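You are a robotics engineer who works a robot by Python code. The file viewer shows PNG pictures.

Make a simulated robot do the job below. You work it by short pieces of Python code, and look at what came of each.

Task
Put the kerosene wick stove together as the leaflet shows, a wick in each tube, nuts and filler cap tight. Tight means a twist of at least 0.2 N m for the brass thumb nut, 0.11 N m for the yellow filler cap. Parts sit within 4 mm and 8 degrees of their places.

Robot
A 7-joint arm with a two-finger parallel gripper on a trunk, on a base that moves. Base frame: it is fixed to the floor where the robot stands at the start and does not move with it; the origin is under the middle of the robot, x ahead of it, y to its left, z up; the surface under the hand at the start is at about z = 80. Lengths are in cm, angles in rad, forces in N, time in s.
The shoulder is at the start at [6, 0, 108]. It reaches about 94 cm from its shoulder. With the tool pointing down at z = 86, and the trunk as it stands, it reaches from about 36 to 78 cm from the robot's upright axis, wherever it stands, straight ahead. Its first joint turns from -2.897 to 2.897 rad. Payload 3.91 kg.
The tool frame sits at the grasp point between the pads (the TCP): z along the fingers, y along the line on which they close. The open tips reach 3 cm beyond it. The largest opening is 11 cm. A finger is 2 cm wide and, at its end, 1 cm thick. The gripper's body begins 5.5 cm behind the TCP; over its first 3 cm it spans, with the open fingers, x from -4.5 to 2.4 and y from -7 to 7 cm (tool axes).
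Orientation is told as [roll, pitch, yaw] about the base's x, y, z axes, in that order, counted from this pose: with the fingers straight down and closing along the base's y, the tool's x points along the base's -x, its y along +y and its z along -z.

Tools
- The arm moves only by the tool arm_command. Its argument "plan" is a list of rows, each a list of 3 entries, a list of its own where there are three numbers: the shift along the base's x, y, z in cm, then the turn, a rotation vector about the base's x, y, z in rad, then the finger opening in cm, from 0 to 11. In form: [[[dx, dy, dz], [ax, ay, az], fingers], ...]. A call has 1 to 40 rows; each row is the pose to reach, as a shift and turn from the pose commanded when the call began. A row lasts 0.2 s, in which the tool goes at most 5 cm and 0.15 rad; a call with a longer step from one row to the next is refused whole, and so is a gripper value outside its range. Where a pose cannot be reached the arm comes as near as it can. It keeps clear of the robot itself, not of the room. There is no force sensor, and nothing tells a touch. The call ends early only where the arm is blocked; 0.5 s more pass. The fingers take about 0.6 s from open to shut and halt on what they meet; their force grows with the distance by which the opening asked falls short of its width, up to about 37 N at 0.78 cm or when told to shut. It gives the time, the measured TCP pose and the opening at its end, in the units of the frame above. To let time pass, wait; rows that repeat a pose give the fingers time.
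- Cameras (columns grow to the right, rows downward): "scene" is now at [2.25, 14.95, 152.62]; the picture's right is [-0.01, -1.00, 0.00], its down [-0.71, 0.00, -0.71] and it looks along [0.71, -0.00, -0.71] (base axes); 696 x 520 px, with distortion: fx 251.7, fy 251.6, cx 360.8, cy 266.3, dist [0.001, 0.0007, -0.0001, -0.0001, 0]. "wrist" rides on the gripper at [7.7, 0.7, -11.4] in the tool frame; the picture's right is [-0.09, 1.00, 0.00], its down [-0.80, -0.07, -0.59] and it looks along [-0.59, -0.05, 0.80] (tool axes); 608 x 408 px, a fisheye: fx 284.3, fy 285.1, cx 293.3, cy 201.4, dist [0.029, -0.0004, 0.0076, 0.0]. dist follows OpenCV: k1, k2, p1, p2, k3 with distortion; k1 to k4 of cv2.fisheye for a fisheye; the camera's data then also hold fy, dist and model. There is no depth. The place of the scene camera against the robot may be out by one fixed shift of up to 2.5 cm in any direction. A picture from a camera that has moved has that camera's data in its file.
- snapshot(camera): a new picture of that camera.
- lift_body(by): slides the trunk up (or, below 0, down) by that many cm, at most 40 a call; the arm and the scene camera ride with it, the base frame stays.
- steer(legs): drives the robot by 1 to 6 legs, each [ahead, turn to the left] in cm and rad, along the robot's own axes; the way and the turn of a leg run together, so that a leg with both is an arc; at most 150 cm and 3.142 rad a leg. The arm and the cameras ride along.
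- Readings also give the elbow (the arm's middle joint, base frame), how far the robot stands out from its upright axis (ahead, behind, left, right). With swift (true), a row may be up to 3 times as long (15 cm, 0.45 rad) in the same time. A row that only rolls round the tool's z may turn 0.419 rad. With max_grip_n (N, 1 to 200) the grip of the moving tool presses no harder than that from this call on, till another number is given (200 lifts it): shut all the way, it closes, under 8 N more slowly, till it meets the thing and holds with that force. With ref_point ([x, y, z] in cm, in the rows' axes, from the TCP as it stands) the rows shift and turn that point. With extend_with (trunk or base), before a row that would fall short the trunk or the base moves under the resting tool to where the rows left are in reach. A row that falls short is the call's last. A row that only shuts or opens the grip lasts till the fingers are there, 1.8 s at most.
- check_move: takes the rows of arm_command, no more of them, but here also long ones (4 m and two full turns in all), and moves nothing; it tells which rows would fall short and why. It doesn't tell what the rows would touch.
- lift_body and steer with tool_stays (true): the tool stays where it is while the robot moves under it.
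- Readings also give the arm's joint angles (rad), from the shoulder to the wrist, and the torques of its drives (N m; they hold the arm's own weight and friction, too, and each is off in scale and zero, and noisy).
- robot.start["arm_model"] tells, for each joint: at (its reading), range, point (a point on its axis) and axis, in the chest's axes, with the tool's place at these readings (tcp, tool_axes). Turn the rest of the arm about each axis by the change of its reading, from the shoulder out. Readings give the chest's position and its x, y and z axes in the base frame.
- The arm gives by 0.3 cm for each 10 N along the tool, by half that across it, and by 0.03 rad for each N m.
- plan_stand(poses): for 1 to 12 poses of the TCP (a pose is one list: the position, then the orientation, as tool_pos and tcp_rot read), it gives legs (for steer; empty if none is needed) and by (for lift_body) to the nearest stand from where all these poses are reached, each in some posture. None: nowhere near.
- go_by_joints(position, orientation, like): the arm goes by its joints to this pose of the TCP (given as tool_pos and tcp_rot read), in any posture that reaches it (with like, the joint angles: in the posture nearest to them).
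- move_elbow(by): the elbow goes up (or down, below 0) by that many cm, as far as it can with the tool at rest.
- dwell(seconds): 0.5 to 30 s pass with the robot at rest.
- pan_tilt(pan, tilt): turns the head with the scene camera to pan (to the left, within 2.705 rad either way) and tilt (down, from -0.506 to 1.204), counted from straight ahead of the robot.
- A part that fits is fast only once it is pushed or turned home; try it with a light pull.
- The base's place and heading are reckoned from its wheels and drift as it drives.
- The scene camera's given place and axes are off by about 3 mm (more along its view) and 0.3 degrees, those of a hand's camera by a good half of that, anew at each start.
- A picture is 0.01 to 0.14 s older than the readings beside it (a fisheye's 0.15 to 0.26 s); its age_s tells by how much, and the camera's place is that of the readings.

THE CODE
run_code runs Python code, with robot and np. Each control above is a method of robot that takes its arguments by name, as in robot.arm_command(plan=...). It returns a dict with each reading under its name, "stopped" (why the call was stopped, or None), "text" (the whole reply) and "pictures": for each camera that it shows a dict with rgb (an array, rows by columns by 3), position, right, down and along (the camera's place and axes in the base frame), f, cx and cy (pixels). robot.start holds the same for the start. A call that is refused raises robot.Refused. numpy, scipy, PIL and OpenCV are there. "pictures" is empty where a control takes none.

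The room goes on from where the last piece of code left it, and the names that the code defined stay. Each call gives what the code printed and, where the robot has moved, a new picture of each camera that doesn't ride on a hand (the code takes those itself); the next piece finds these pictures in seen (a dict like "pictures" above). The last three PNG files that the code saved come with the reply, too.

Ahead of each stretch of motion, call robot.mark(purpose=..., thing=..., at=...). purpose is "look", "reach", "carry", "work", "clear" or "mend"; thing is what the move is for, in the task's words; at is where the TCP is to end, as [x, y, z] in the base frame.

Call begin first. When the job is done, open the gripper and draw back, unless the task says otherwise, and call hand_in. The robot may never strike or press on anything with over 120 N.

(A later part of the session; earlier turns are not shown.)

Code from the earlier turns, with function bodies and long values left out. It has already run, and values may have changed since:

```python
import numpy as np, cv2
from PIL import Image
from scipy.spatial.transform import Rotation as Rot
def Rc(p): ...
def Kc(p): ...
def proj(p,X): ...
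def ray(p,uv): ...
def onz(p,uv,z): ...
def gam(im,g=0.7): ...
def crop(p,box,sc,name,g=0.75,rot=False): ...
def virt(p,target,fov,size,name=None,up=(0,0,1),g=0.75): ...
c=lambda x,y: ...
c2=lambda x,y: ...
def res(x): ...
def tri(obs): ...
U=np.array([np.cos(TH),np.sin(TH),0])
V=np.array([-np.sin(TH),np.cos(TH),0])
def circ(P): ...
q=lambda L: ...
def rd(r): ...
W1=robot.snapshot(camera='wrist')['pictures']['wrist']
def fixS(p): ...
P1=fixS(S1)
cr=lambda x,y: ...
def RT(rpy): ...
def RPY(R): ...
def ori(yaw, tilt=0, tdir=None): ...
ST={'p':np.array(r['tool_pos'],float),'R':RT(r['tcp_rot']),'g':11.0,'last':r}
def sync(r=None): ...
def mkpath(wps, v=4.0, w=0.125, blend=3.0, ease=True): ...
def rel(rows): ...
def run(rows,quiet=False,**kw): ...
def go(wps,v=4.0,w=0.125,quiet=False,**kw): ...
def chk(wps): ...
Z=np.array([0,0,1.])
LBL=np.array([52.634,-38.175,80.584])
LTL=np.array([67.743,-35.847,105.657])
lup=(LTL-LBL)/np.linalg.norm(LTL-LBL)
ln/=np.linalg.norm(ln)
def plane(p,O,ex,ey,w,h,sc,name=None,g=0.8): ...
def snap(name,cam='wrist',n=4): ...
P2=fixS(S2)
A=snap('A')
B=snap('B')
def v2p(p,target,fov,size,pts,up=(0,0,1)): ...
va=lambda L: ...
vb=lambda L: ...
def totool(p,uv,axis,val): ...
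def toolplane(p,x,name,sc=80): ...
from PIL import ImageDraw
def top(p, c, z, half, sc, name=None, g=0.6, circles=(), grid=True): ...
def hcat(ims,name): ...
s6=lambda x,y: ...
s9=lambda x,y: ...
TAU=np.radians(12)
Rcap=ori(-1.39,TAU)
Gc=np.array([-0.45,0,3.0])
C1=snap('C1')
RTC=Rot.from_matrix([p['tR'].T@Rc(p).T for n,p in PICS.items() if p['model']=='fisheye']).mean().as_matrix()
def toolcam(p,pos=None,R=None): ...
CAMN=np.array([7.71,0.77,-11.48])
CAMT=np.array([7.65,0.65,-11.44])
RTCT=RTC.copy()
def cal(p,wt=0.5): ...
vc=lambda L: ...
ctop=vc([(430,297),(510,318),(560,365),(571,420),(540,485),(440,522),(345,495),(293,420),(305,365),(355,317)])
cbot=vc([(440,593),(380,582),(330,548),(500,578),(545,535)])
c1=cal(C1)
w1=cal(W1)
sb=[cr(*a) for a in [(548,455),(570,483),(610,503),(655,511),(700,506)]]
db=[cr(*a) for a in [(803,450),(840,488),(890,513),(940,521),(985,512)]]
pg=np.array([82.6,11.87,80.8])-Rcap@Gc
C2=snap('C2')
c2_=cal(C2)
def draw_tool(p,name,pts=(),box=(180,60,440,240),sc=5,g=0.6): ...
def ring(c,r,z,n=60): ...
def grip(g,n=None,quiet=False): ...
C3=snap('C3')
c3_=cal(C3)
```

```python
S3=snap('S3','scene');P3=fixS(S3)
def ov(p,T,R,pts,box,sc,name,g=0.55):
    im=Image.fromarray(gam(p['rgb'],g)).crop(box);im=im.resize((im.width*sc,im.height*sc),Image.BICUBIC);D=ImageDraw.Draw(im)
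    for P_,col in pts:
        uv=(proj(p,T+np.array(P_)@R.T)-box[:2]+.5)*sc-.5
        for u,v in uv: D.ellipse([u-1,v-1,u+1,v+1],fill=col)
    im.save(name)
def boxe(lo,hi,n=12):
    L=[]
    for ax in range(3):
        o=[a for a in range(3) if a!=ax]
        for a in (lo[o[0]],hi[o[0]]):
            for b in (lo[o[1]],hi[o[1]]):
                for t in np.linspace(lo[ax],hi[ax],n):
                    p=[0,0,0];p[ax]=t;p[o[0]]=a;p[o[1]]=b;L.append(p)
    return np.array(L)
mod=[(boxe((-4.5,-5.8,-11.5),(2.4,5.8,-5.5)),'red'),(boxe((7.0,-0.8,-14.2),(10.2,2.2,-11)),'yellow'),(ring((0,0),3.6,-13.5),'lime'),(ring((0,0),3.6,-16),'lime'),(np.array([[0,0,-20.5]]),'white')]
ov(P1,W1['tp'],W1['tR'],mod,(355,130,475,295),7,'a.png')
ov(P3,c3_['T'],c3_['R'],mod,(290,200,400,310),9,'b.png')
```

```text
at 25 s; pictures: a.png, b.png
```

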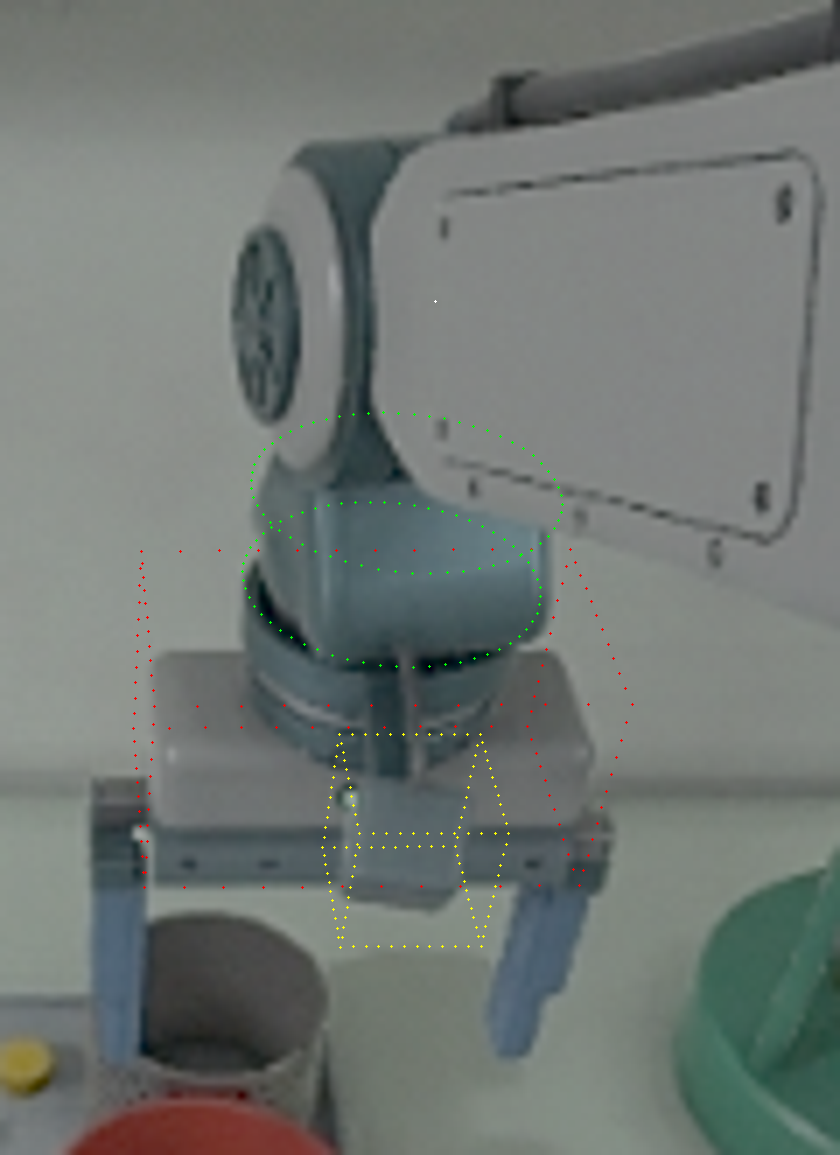

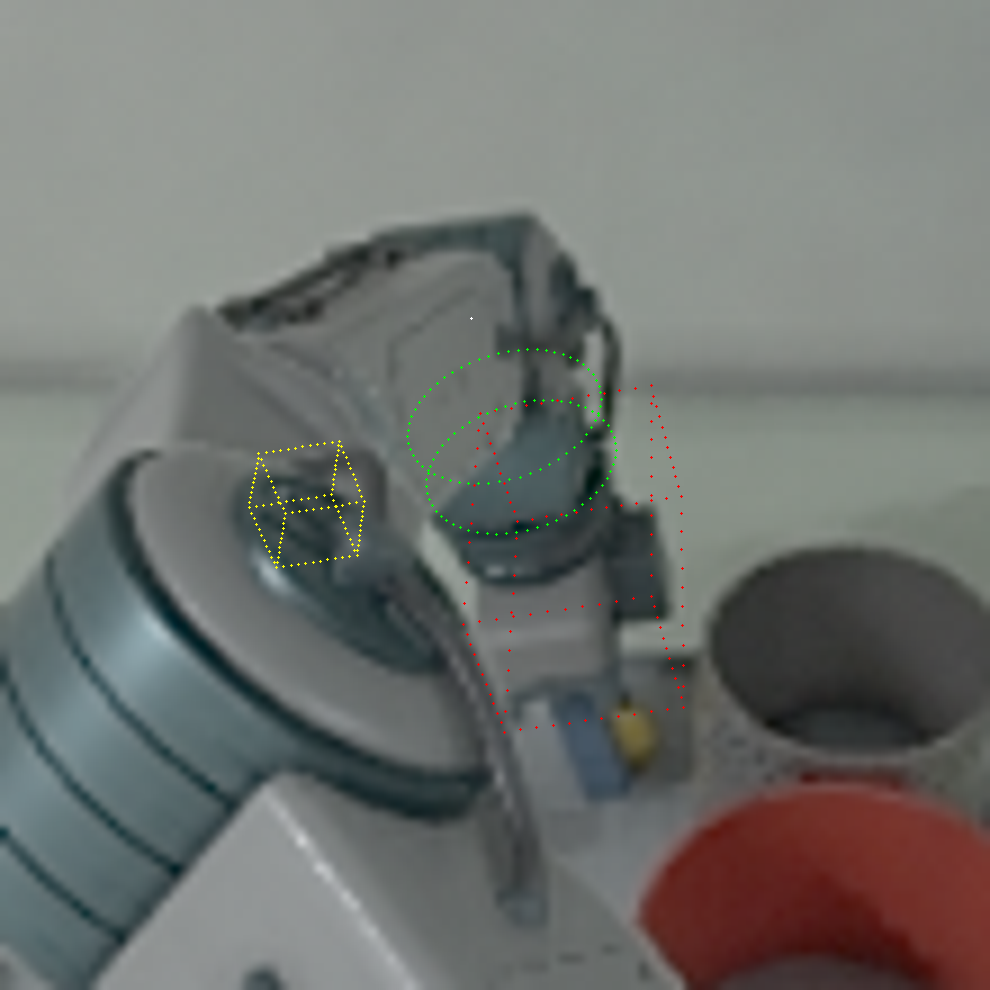

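```python
def boxs(lo,hi,st=0.4):
    g=[np.linspace(lo[i],hi[i],max(2,int(np.ceil((hi[i]-lo[i])/st))+1)) for i in range(3)]
    G=np.stack(np.meshgrid(*g,indexing='ij'),-1).reshape(-1,3)
    m=np.any((np.abs(G-np.array(lo))<1e-9)|(np.abs(G-np.array(hi))<1e-9),1);return G[m]
def cyls(r,z0,z1): return np.concatenate([ring((0,0),r,z,40) for z in np.arange(z0,z1+.01,0.6)])
HB={'body':boxs((-2.4,-5.6,-10.8),(2.4,5.6,-5.5)),'motor':boxs((-4.5,-3,-12),(-2.4,3,-5.6)),'cam':np.r_[boxs((7,-0.8,-14.2),(10.2,2.2,-10.8)),boxs((3,-0.4,-14.2),(7,1.6,-11.8))],
    'wrist':np.r_[cyls(3.8,-16.5,-10.8),cyls(5.2,-25,-16.5)]}
def handpts(g):
    h=g/2;F=[]
    for s in (1,-1):
        for lo,hi in (((-1,h,0),(1,h+1.0,3)),((-1,h,-5.5),(1,h+1.45,0.1)),((-1.6,h,-7.3),(1.6,h+1.6,-5.3))):
            F.append(boxs(lo,hi,0.25)*[1,s,1])
    d=dict(HB);d['finger']=np.concatenate(F);return d
def sd_cyl(P,c,r,z0,z1,rin=None):
    rr=np.hypot(P[:,0]-c[0],P[:,1]-c[1]);a=rr-r
    if rin is not None: a=np.maximum(a,rin-rr)
    b=np.maximum(z0-P[:,2],P[:,2]-z1)
    return np.hypot(np.maximum(a,0),np.maximum(b,0))+np.minimum(np.maximum(a,b),0)
def sd_box(P,O,Ax,lo,hi):
    q=(P-O)@np.array(Ax).T;d=np.maximum(np.array(lo)-q,q-np.array(hi))
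    return np.linalg.norm(np.maximum(d,0),axis=1)+np.minimum(d.max(1),0)
SC=np.array([90.6,-34.58]);PHI=-0.012
def post(k): a=PHI+k*2*np.pi/3;return SC+10.6*np.array([np.cos(a),np.sin(a)])
OBS={'burner':lambda P:sd_cyl(P,SC,7.85,91.2,93.3),'tubes':lambda P:sd_cyl(P,SC,5.4,86,91.2),'tank':lambda P:sd_cyl(P,SC,11.7,80,86),
 'posts':lambda P:np.min([np.minimum(sd_cyl(P,post(k),.68,86,103.4),sd_cyl(P,post(k),.32,103,105)) for k in range(3)],0),
 'sheet':lambda P:sd_box(P,LBL,[-V,lup,ln],(-0.3,0,-0.4),(43,29.6,0.3)),
 'wedge':lambda P:np.maximum(sd_box(P,LBL,[-V,U,Z],(7.5,0,-1),(35,18.3,24)),(P-LBL)@ln),
 'shelf':lambda P:sd_box(P,np.zeros(3),[U,V,Z],(86.8,-200,139.3),(110,200,175)),
 'wall':lambda P:107-P@U,'table':lambda P:P[:,2]-80.3+np.maximum(44-P@U,0)*10,
 'osleeve':lambda P:sd_cyl(P,(81.65,2.5),5.7,80,90.1,5.4),'drum':lambda P:sd_cyl(P,(67.27,1.15),7.15,80,90.1,6.85),'isleeve':lambda P:sd_cyl(P,(61.7,11.7),3.4,80,89.6,3.1)}
def clear(rows,extra=None,g=None,show=1.5):
    best={}
    for i,(p,R,gg) in enumerate(rows):
        H=handpts(gg if g is None else g)
        if extra is not None: H['held']=extra
        for hn,pts in H.items():
            P=p+pts@R.T
            for on,f in OBS.items():
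                d=f(P).min()
                if d<best.get((hn,on),(99,))[0]: best[(hn,on)]=(round(float(d),2),i)
    print(len(rows),'rows',{k:v for k,v in sorted(best.items(),key=lambda kv:kv[1]) if v[0]<show})
# cap in the tool
capb=c3_['R'].T@(np.array([82.58,11.87,80.35])-c3_['T']);capax=c3_['R'].T@Z;print(capb,capax)
cappts=(np.r_[ring((82.58,11.87),1.5,80.35),ring((82.58,11.87),1.5,81.9)]-c3_['T'])@c3_['R']
FIL=np.array([81.09,-34.48])
def cappose(xy,zb,yaw): 
    R=ori(yaw,TAU);return np.r_[xy,zb]-R@capb,R
for yaw in (0.7,0.6,0.5,0,-0.6,-0.7,-0.8):
    print(yaw,end=' ');clear([(*cappose(FIL,86.15,yaw),3.0)]);print('  open',end=' ');clear([(*cappose(FIL,86.15,yaw),3.7)],show=0.8)
wps=[cappose((82.3,13),93.5,-1.39),cappose((77.5,-8),95,-0.85),cappose((77.5,-24),90.5,-0.15),cappose((79.3,-30.2),88.6,0.35)]
rows=mkpath(wps);clear(rows,cappts,3.0,2.5)
```

```text
[-0.213 -0.044  3.384] [-0.207  0.005 -0.978]
0.7 1 rows {('cam', 'wedge'): (-1.29, 0), ('finger', 'tank'): (0.27, 0), ('finger', 'burner'): (0.32, 0)}
  open 1 rows {('cam', 'wedge'): (-1.29, 0), ('finger', 'burner'): (0.19, 0), ('finger', 'tank'): (0.27, 0)}
0.6 1 rows {('cam', 'wedge'): (-0.32, 0), ('finger', 'tank'): (0.27, 0), ('finger', 'burner'): (0.6, 0)}
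  open 1 rows {('cam', 'wedge'): (-0.32, 0), ('finger', 'tank'): (0.27, 0), ('finger', 'burner'): (0.5, 0)}
0.5 1 rows {('finger', 'tank'): (0.27, 0), ('finger', 'burner'): (0.88, 0), ('cam', 'wedge'): (0.94, 0)}
  open 1 rows {('finger', 'tank'): (0.27, 0)}
0 1 rows {('finger', 'tank'): (0.27, 0)}
  open 1 rows {('finger', 'tank'): (0.27, 0)}
-0.6 1 rows {('finger', 'tank'): (0.27, 0), ('finger', 'burner'): (0.64, 0)}
  open 1 rows {('finger', 'tank'): (0.27, 0), ('finger', 'burner'): (0.55, 0)}
-0.7 1 rows {('finger', 'tank'): (0.27, 0), ('finger', 'burner'): (0.35, 0)}
  open 1 rows {('finger', 'burner'): (0.22, 0), ('finger', 'tank'): (0.27, 0)}
-0.8 1 rows {('finger', 'burner'): (0.06, 0), ('finger', 'tank'): (0.27, 0)}
  open 1 rows {('finger', 'burner'): (-0.05, 0), ('finger', 'tank'): (0.27, 0)}
20 rows {('cam', 'sheet'): (-0.31, 19), ('held', 'table'): (1.37, 0), ('finger', 'table'): (1.51, 0), ('motor', 'osleeve'): (1.79, 0), ('held', 'osleeve'): (2.45, 0)}
at 25 s; pictures: none, as the robot has not moved
```

```python
w0=np.array([71.651,-43.067,80.704])
def onplane(p,uv,O,n):
    d=ray(p,uv);o=np.array(p['position']);return o+d*(((O-o)@n)/(d@n))[:,None]
X=onplane(B,[cr(987,760),cr(1100,753),cr(1214,745)],w0,V);print(X,X@U)
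X=onplane(W1,[cr(1048,551),cr(1065,600),cr(1085,660)],w0,V);print(X,X@U)
print(LBL@U,LTL@U)
crop(B,(0,0,200,140),6,'a.png',rot=True,g=0.6)
crop(W1,(0,20,140,200),6,'b.png',rot=True,g=0.6)
```

```text
[[ 71.635 -43.07   80.764]
 [ 68.456 -43.654  91.767]
 [ 65.91  -44.121  99.346]] [62.679 59.447 56.858]
[[ 71.679 -43.062  80.657]
 [ 66.438 -44.024  80.497]
 [ 60.235 -45.163  80.488]] [62.723 57.394 51.088]
44.87394741695621 60.15493974643724
at 25 s; pictures: a.png, b.png
```

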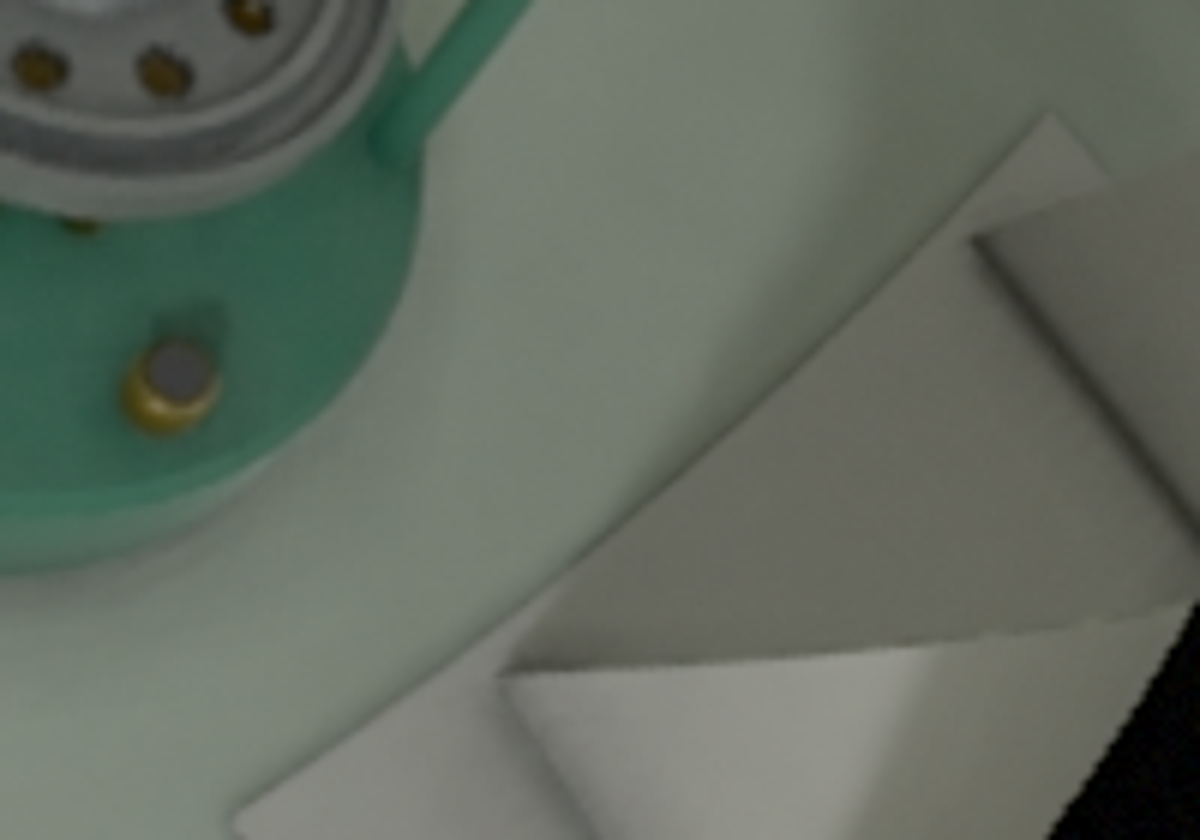

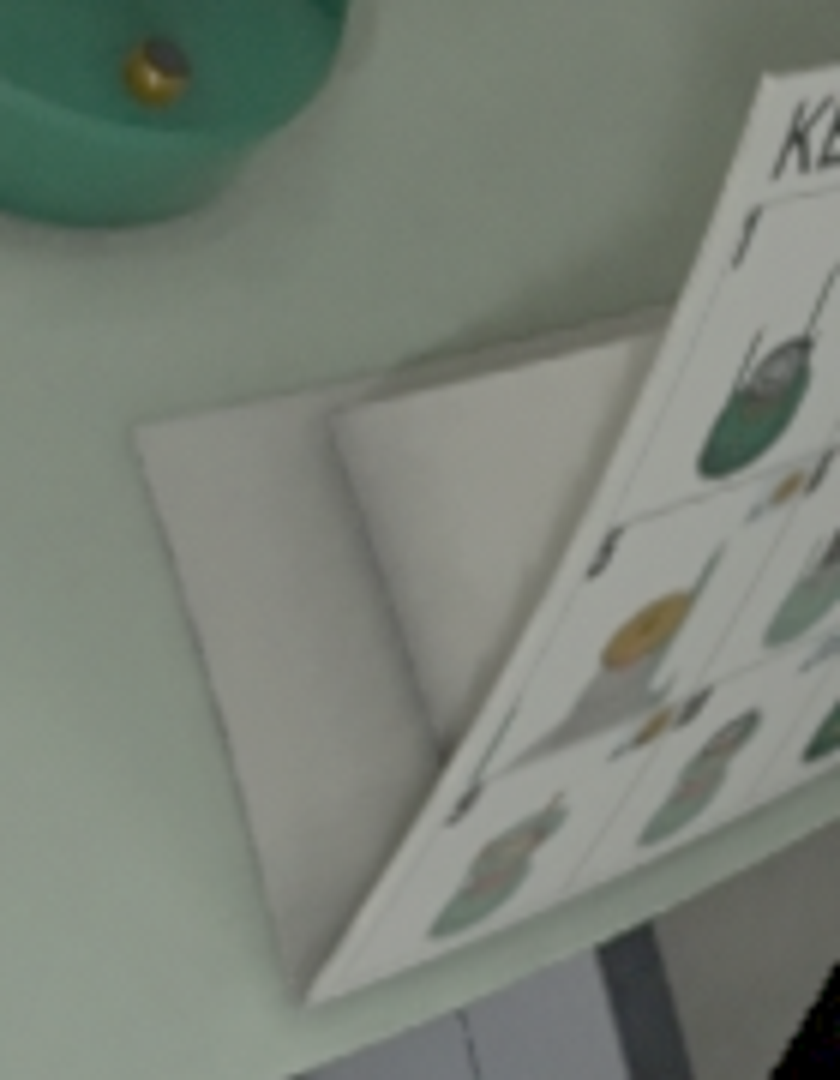

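```python
wn=0.954*U+0.298*Z
OBS['wedge']=lambda P:np.maximum.reduce([sd_box(P,LBL,[-V,U,Z],(7.5,0,-1),(35,18.3,24)),(P-LBL)@ln,(P-w0)@wn-0.2])
for yaw in (0.66,0.4,0.2,0,-0.2):
    print(yaw,end=' ');clear([(*cappose(FIL,87.5,yaw),3.0)],show=3)
wps=[cappose((82.3,13),93.5,-1.39),cappose((78.5,-8),95,-0.9),cappose((78.8,-23),91,-0.45),cappose((80.7,-29.8),88.0,0.0)]
rows=mkpath(wps);clear(rows,cappts,3.0,2.5)
chk(wps+[cappose(FIL,87.6,0.64),cappose(FIL,86.4,-0.66)])
```

```text
0.66 1 rows {('finger', 'burner'): (0.17, 0), ('cam', 'sheet'): (1.27, 0), ('finger', 'tank'): (1.62, 0), ('finger', 'tubes'): (2.19, 0)}
0.4 1 rows {('cam', 'sheet'): (0.69, 0), ('finger', 'burner'): (0.88, 0), ('finger', 'tank'): (1.62, 0), ('finger', 'tubes'): (2.74, 0)}
0.2 1 rows {('cam', 'sheet'): (0.8, 0), ('finger', 'burner'): (1.4, 0), ('finger', 'tank'): (1.62, 0)}
0 1 rows {('cam', 'sheet'): (0.9, 0), ('finger', 'tank'): (1.62, 0), ('finger', 'burner'): (1.7, 0)}
-0.2 1 rows {('finger', 'burner'): (1.44, 0), ('finger', 'tank'): (1.62, 0)}
18 rows {('held', 'table'): (1.36, 0), ('finger', 'table'): (1.49, 0), ('motor', 'osleeve'): (1.78, 0), ('motor', 'posts'): (1.91, 16), ('held', 'tank'): (1.99, 17), ('finger', 'tank'): (2.12, 17), ('finger', 'burner'): (2.14, 17), ('held', 'burner'): (2.33, 17), ('held', 'osleeve'): (2.45, 0)}
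every row is in reach
at 25 s; pictures: scene
```

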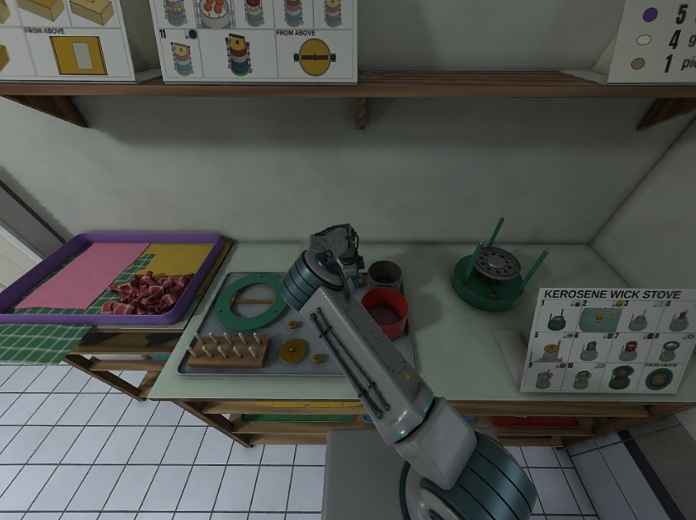

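```python
robot.mark(purpose='carry',thing='yellow filler cap',at=[80.6,-34.7,89.9])
o=run(rows);print(o['elbow'])
D1=snap('D1');d1=cal(D1)
draw_tool(d1,'a.png',[(ring(FIL,0.95,87.25),'red'),(ring(FIL,0.95,86.0),'red'),(d1['T']+cappts@d1['R'].T,'blue')],box=(130,60,400,240),sc=6)
crop(D1,(0,0,608,408),2,'w.png',rot=True,g=0.6)
```

```text
t 29.0 pos [79.83, -29.9, 91.42] rot [0.001, -0.211, 0.002] gap 2.91 err [ 0.04 -0.14  0.15] [ 0.001 -0.002  0.002] 
  q [0.206, 0.691, -0.38, 1.787, 0.583, 0.567, -0.768] tau [0.62, -30.63, -2.72, -9.47, 0.21, -0.2, -0.02]
[53.19, -16.4, 135.28]
at 29 s; pictures: scene, a.png, w.png
```

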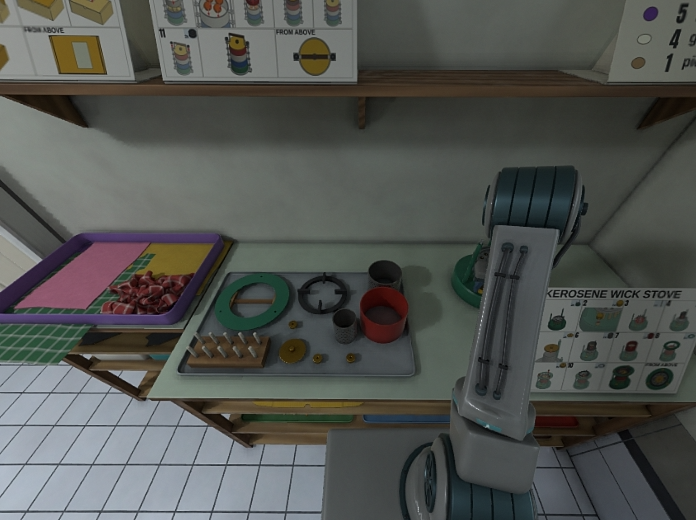

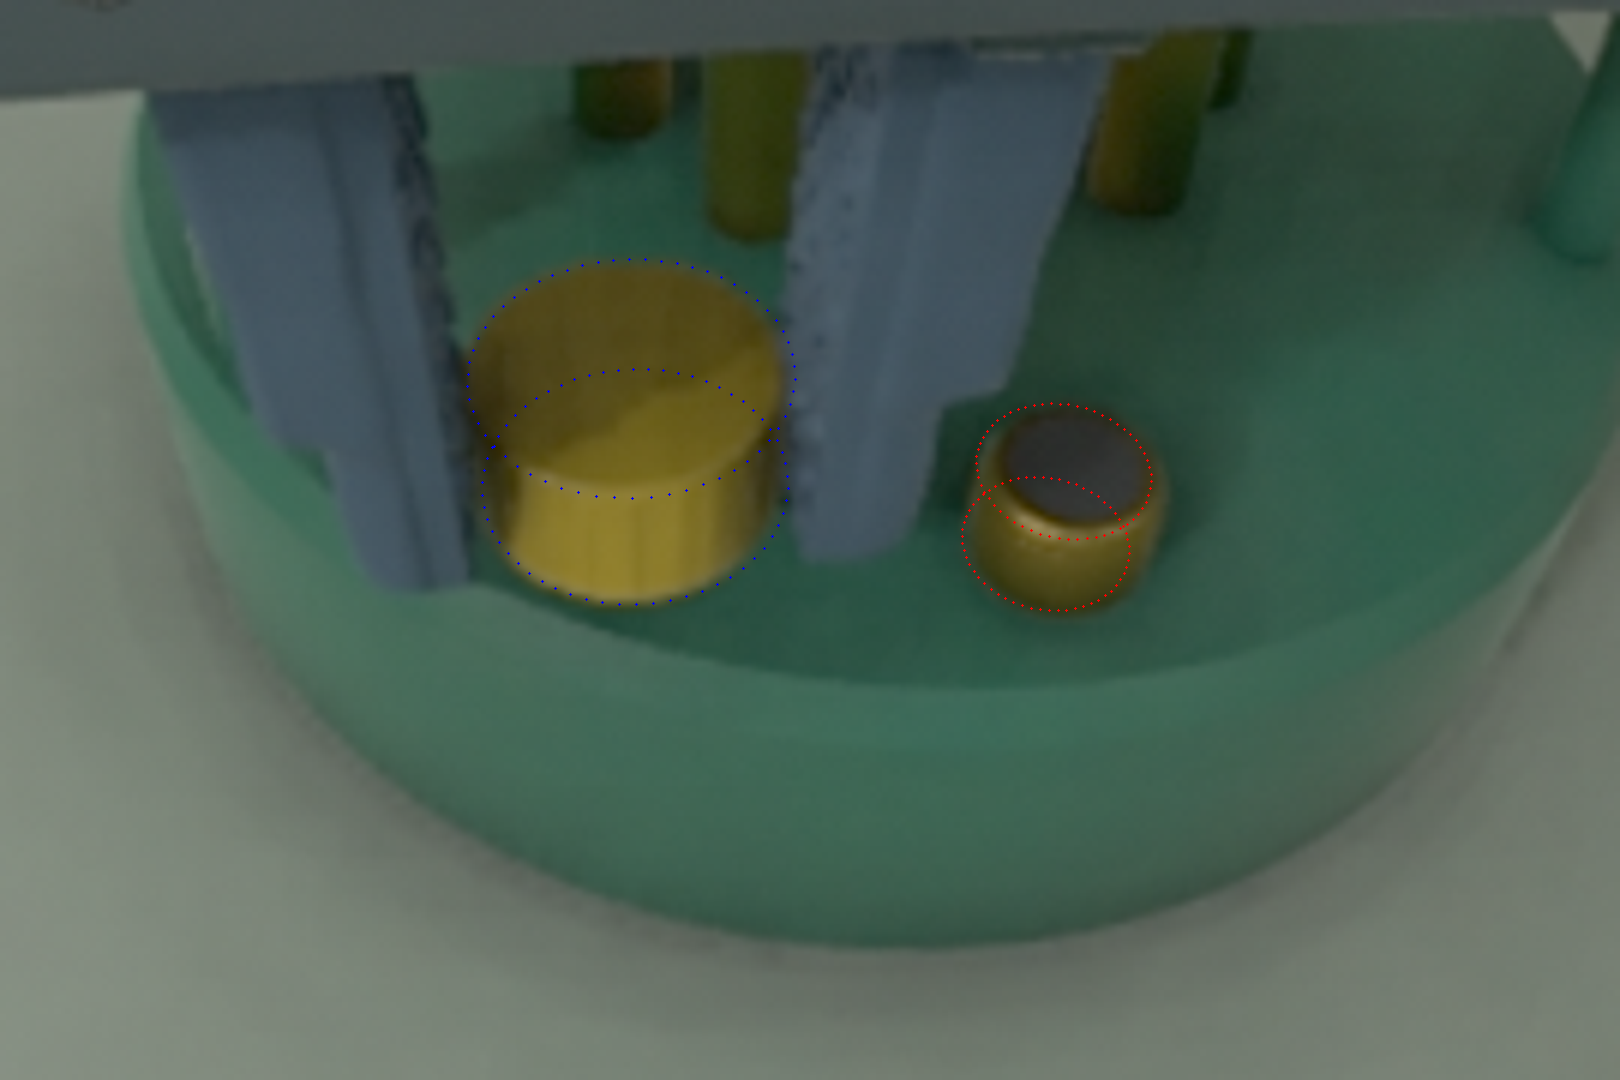

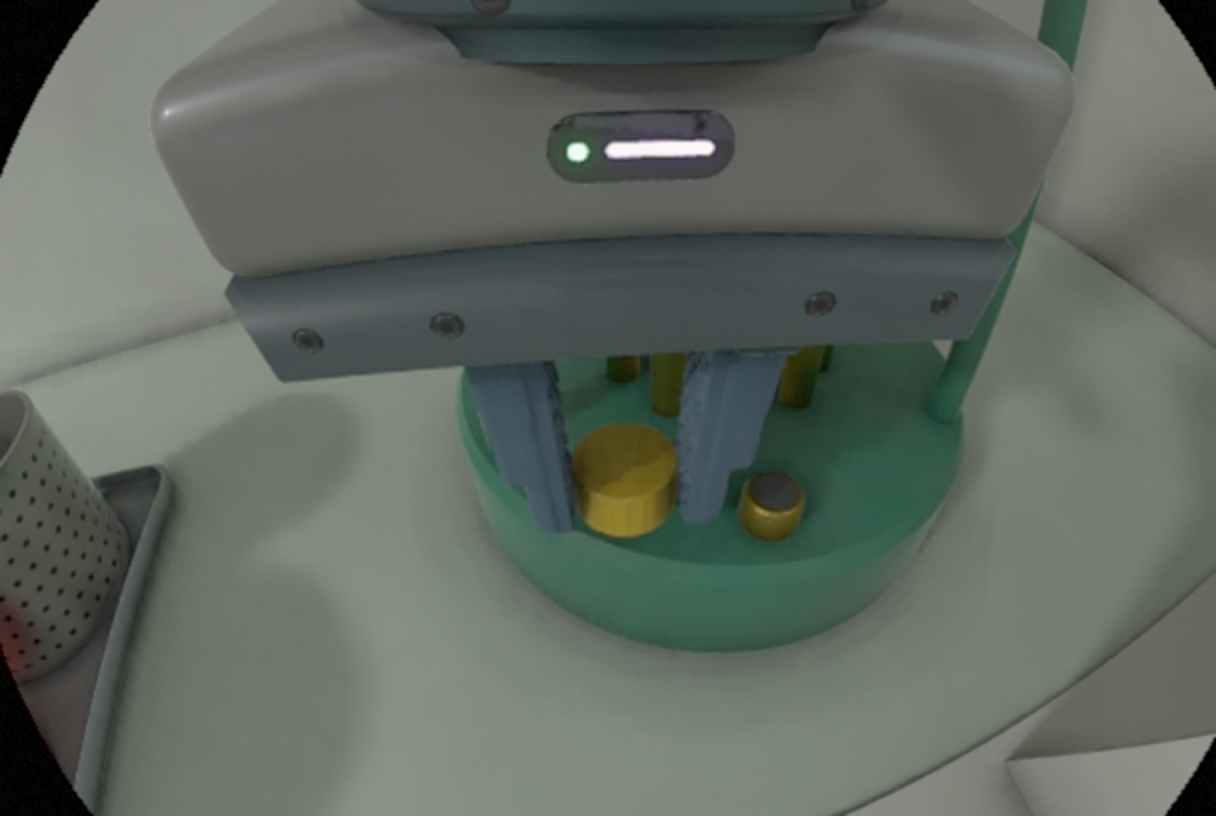

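```python
def undraw(pts,box,sc):
    pts=np.atleast_2d(np.array(pts,float));W=(box[2]-box[0])*sc;H=(box[3]-box[1])*sc
    return np.c_[(W-1-pts[:,0]+.5)/sc-.5+box[0],(H-1-pts[:,1]+.5)/sc-.5+box[1]]
uD=undraw((1075,467),(130,60,400,240),6)[0]
a_,b_=cal(A),cal(B)
X,e=tri([(a_,va((459,836))[0]),(b_,vb((727,762))[0]),(d1,uD)]);print(X,e,onz(d1,uD,X[2]))
print('cmd',ST['p'],'est',d1['T'],cal(D1,0)['T'],RPY(d1['R']))
FIL=onz(d1,uD,X[2])[0,:2]*0.7+X[:2]*0.3;print(FIL)
capb[1]=0.0
```

```text
[ 81.077 -34.519  87.285] [array([-0.261, -0.383]), array([-0.271,  0.303]), array([1.224, 0.038])] [[ 81.064 -34.598  87.285]]
cmd [ 79.788 -29.756  91.266] est [ 79.8   -29.839  91.402] [ 79.77  -29.778  91.384] [ 0.002 -0.211  0.001]
[ 81.068 -34.574]
at 29 s; pictures: none, as the robot has not moved
```

```python
ST['p']=ST['p']+np.array([0.01,-0.08,0.1])
rows=mkpath([cappose(FIL+[-0.1,1.2],87.9,0.25),cappose(FIL,87.7,0.58)],v=2,w=0.11);clear(rows,cappts,3.0,1.2)
run(rows)
D2=snap('D2');d2=cal(D2)
print('cmd',ST['p'],'est',d2['T'],cal(D2,0)['T'],RPY(d2['R']), 'cap',d2['T']+d2['R']@capb)
draw_tool(d2,'a.png',[(ring(FIL,1.08,87.1),'red'),(ring(FIL,1.08,86.0),'red'),(d2['T']+cappts@d2['R'].T,'blue')],box=(220,80,380,220),sc=8)
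```

```text
7 rows {('finger', 'burner'): (0.38, 6), ('cam', 'sheet'): (0.55, 3)}
t 30.9 pos [80.32, -35.03, 90.74] rot [-0.002, -0.209, 0.585] gap 2.91 err [ 0.02  0.04 -0.23] [-0.002 -0.001  0.005] 
  q [0.49, 0.749, -0.173, 1.635, 0.463, 0.703, -1.353] tau [0.28, -31.77, -1.32, -10.24, 0.14, -0.05, -0.06]
cmd [ 80.305 -35.074  90.966] est [ 80.324 -35.051  90.769] [ 80.328 -35.073  90.798] [-0.    -0.21   0.585] cap [ 81.085 -34.548  87.504]
at 31 s; pictures: scene, a.png
```

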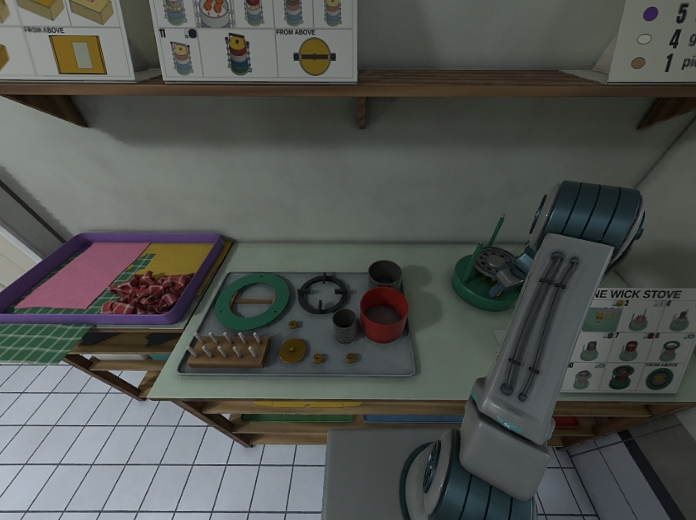

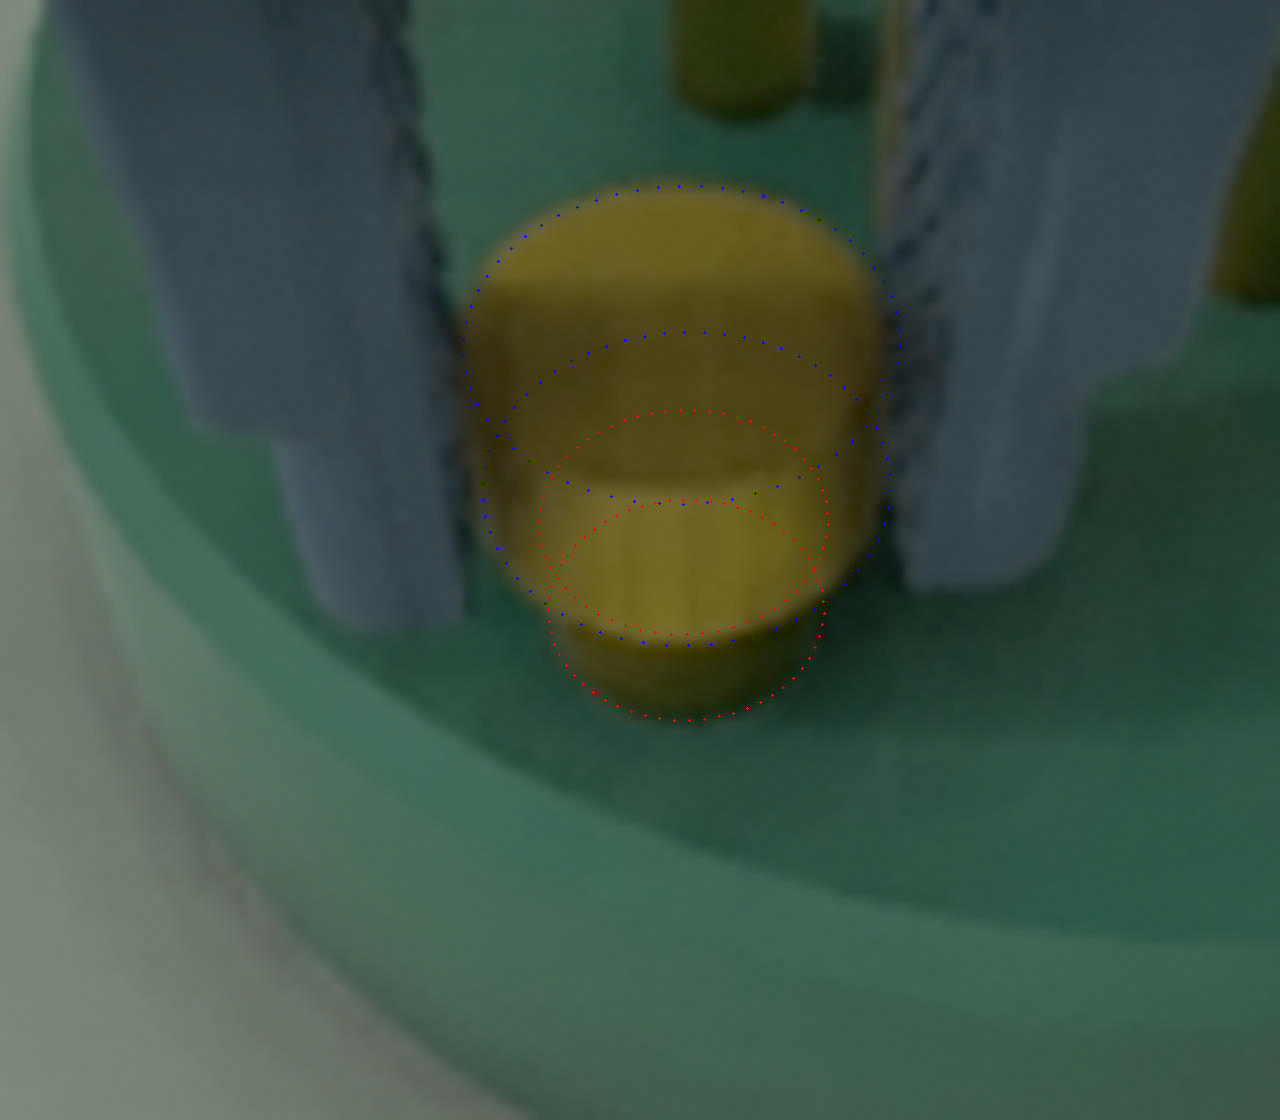

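```python
def nudge(d,v=1.0,g=None,**kw): return go([(ST['p']+np.array(d,float),ST['R'],g)],v=v,**kw)
def capview(name,fn='a.png'):
    p=cal(snap(name));print('cmd',ST['p'],'est',p['T'],RPY(p['R']),'cap',p['T']+p['R']@capb)
    draw_tool(p,fn,[(ring(FIL,1.08,86.0),'red'),(p['T']+cappts@p['R'].T,'blue')],box=(220,80,380,220),sc=8);return p
nudge([0,0,-0.95],v=0.4)
d3=capview('D3')
```

```text
t 31.9 pos [80.34, -35.08, 89.86] rot [-0.002, -0.208, 0.583] gap 2.94 err [ 0.04 -0.01 -0.16] [-0.002  0.     0.003] 
  q [0.496, 0.764, -0.166, 1.637, 0.466, 0.688, -1.358] tau [0.03, -32.62, -1.38, -11.18, 0.23, -0.24, 0.0]
cmd [ 80.305 -35.074  90.016] est [ 80.333 -35.102  89.87 ] [-0.    -0.209  0.582] cap [ 81.093 -34.602  86.604]
at 32 s; pictures: scene, a.png
```

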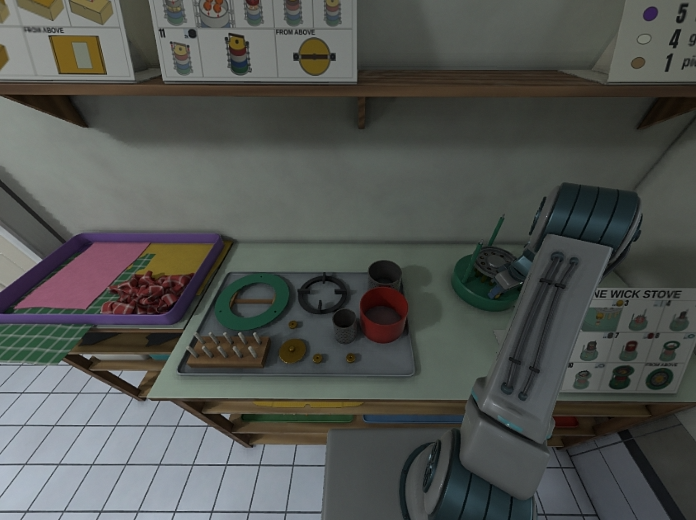

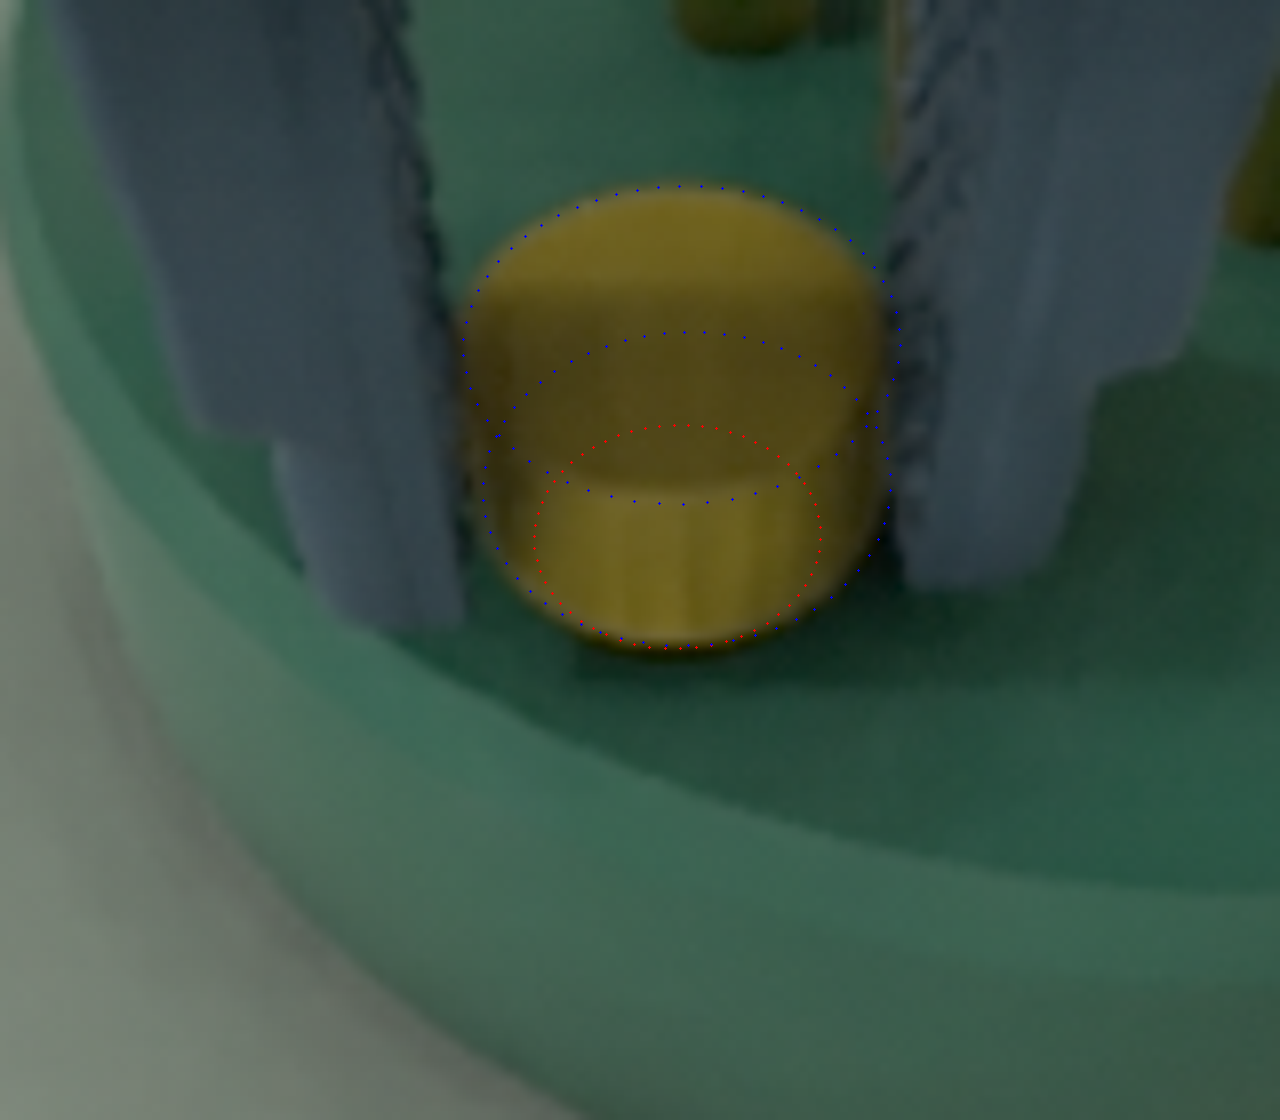

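```python
nudge([0,0,-0.35],v=0.3)
d4=capview('D4')
```

```text
t 33.0 pos [80.33, -35.08, 89.86] rot [0.0, -0.211, 0.581] gap 2.92 err [ 0.03 -0.01  0.19] [ 0.001 -0.001  0.001] 
  q [0.499, 0.766, -0.164, 1.637, 0.469, 0.686, -1.361] tau [0.7, -27.89, -1.51, -7.68, 0.15, -0.3, -0.12]
cmd [ 80.305 -35.074  89.666] est [ 80.253 -35.085  89.825] [ 0.001 -0.212  0.581] cap [ 81.02  -34.579  86.561]
at 33 s; pictures: scene, a.png
```

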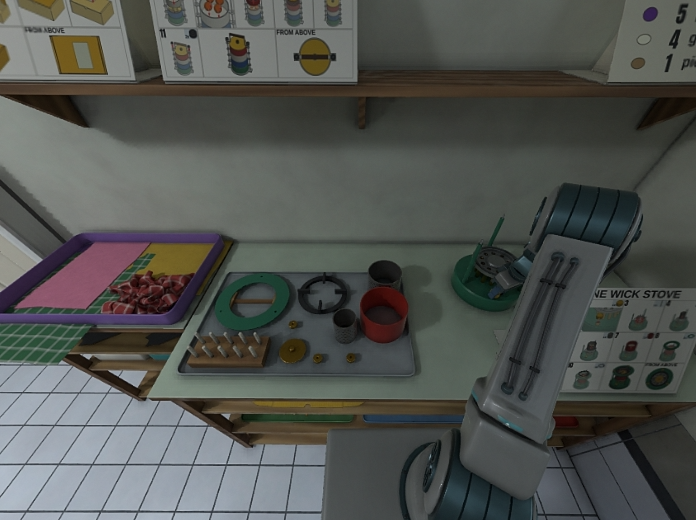

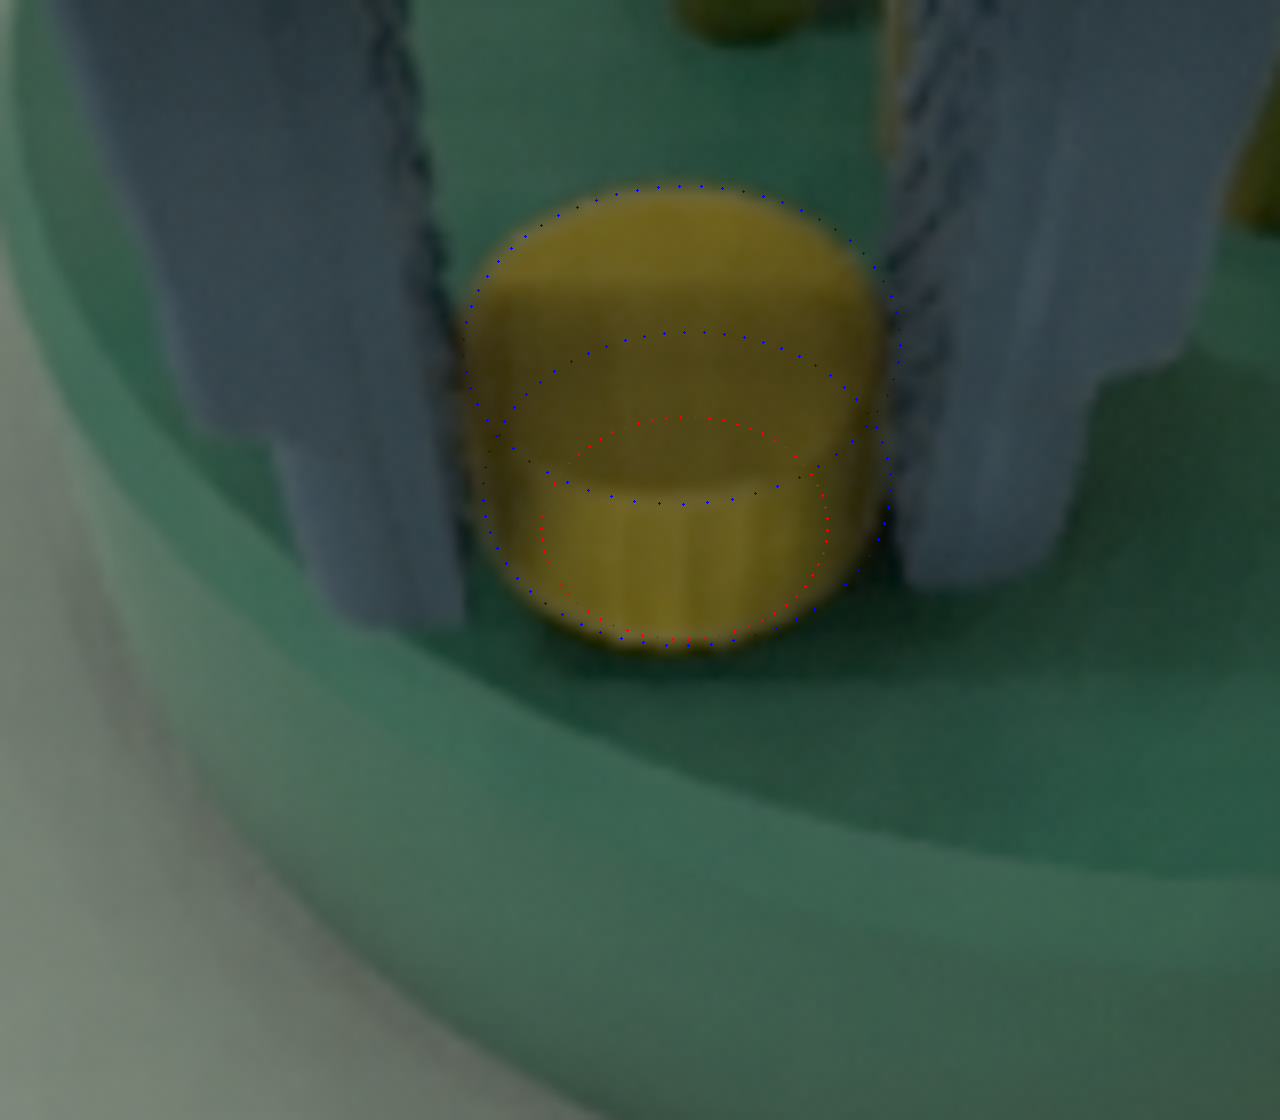

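```python
def arc(fn,a0,a1,g,step=0.135):
    L=abs(a1-a0)/step;a=min(1.5,L);n=int(np.ceil(L+a));sp=np.array([min(1,(i+.5)/a,(n-i-.5)/a) for i in range(n)]);s=np.cumsum(sp);s/=s[-1]
    return [(*fn(a0+(a1-a0)*t,t),g) for t in s]
robot.mark(purpose='work',thing='yellow filler cap',at=[80.3,-34.0,89.7])
run(arc(lambda a,t:cappose(FIL,86.42+0.06*t,a),0.58,-0.64,0.0))
d5=capview('D5')
```

```text
t 36.2 pos [80.36, -34.1, 89.78] rot [-0.004, -0.209, -0.639] gap 2.92 err [ 0.02 -0.07  0.03] [-0.003  0.003  0.   ] 
  q [0.075, 0.822, -0.618, 1.716, 0.675, 0.606, -0.197] tau [-0.01, -27.79, -4.38, -8.56, 0.25, -0.28, 0.05]
cmd [ 80.336 -34.03   89.746] est [ 80.303 -34.139  89.785] [-0.003 -0.21  -0.639] cap [ 81.03  -34.692  86.519]
at 36 s; pictures: scene, a.png
```

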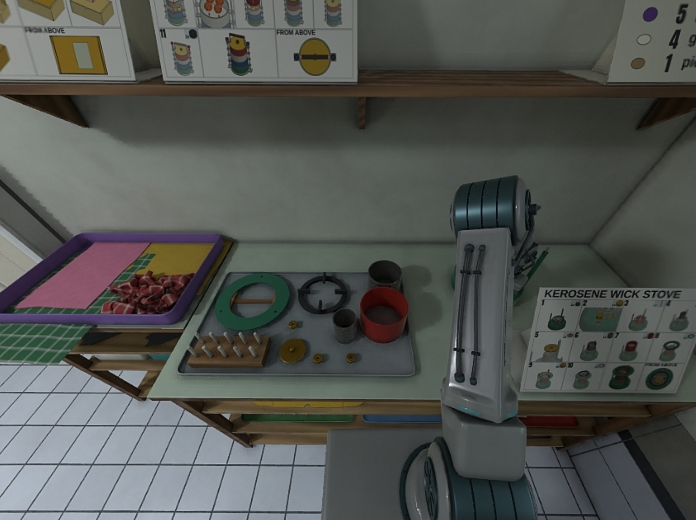

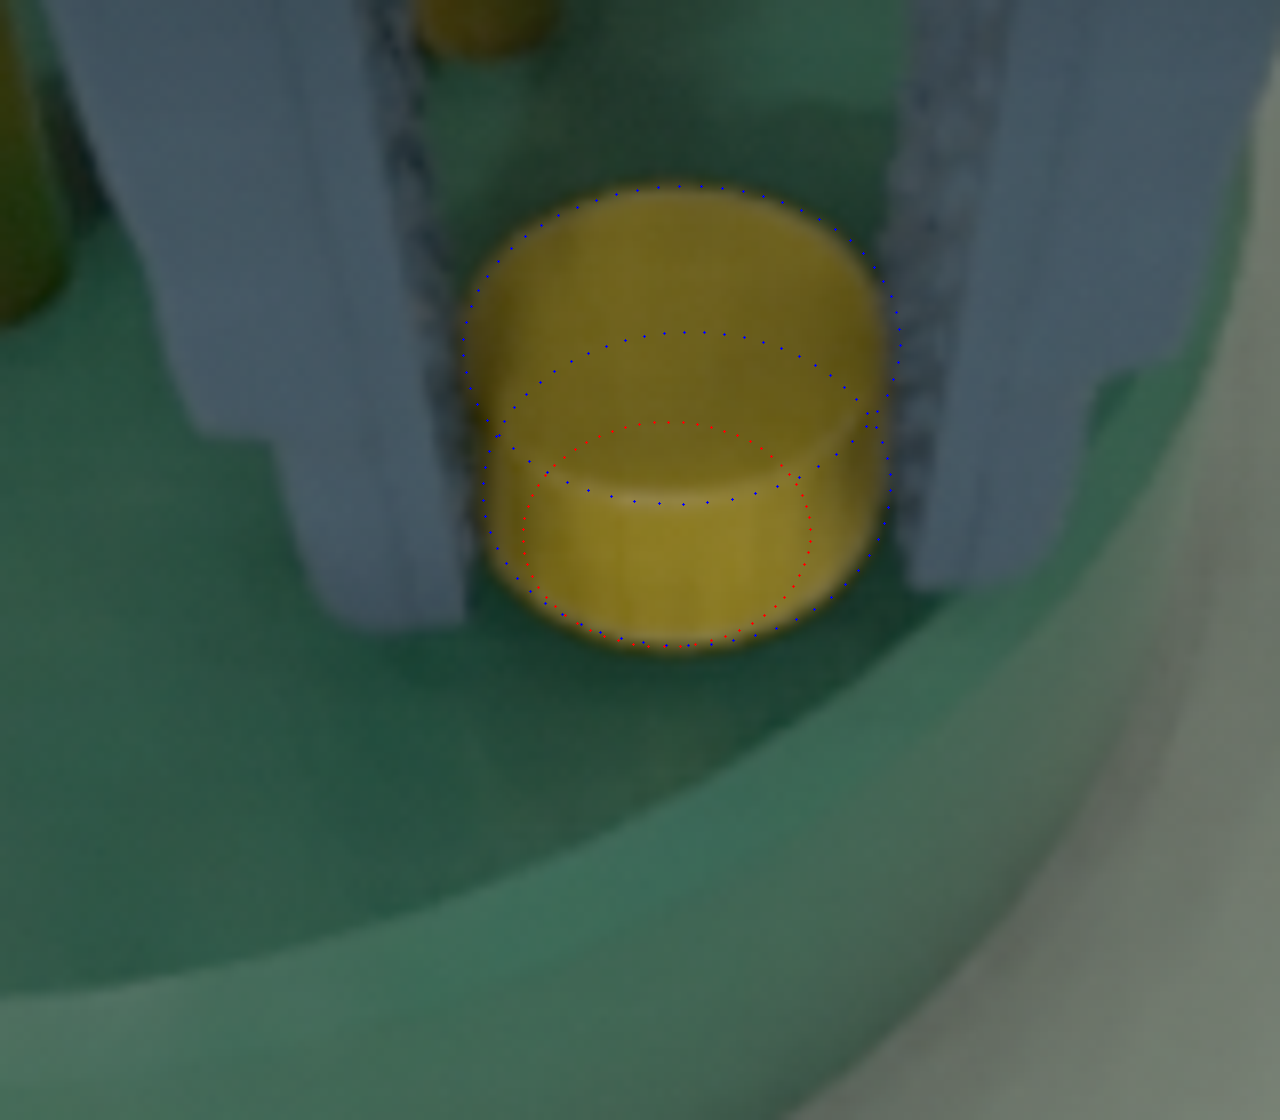

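```python
def capstroke(z0,z1,a0=0.60,a1=-0.64,n=14,view=None):
    zb=(ST['p']+ST['R']@capb)[2];ya=RPY(ST['R'])[2]
    grip(3.7,quiet=True)
    run(arc(lambda a,t:cappose(FIL,zb+(z0-zb)*t,a),ya,a0,3.7,0.145),quiet=True)
    if view: view()
    grip(0,n)
    return run(arc(lambda a,t:cappose(FIL,z0+(z1-z0)*t,a),a0,a1,0.0))
def v6():
    global d6
    d6=capview('D6','b.png')
capstroke(86.55,86.42,view=v6)
d7=capview('D7')
```

```text
cmd [ 80.315 -35.089  89.816] est [ 80.479 -35.147  89.741] [ 0.003 -0.208  0.602] cap [ 81.221 -34.627  86.473]
t 40.7 pos [80.47, -35.1, 89.77] rot [0.0, -0.205, 0.604] gap 2.92 err [ 0.16 -0.01 -0.05] [-0.003  0.004  0.004] 
  q [0.499, 0.77, -0.162, 1.632, 0.463, 0.689, -1.375] tau [0.14, -33.61, -1.86, -10.09, 0.13, -0.11, -0.05]
t 43.2 pos [80.3, -34.22, 89.79] rot [-0.001, -0.211, -0.64] gap 2.92 err [-0.04 -0.19  0.1 ] [-0.002 -0.001 -0.   ] 
  q [0.082, 0.817, -0.607, 1.719, 0.672, 0.595, -0.199] tau [-0.26, -28.48, -3.61, -7.27, 0.23, 0.23, -0.09]
cmd [ 80.336 -34.03   89.686] est [ 80.361 -34.162  89.737] [ 0.    -0.213 -0.639] cap [ 81.102 -34.712  86.475]
at 43 s; pictures: scene, b.png, a.png
```

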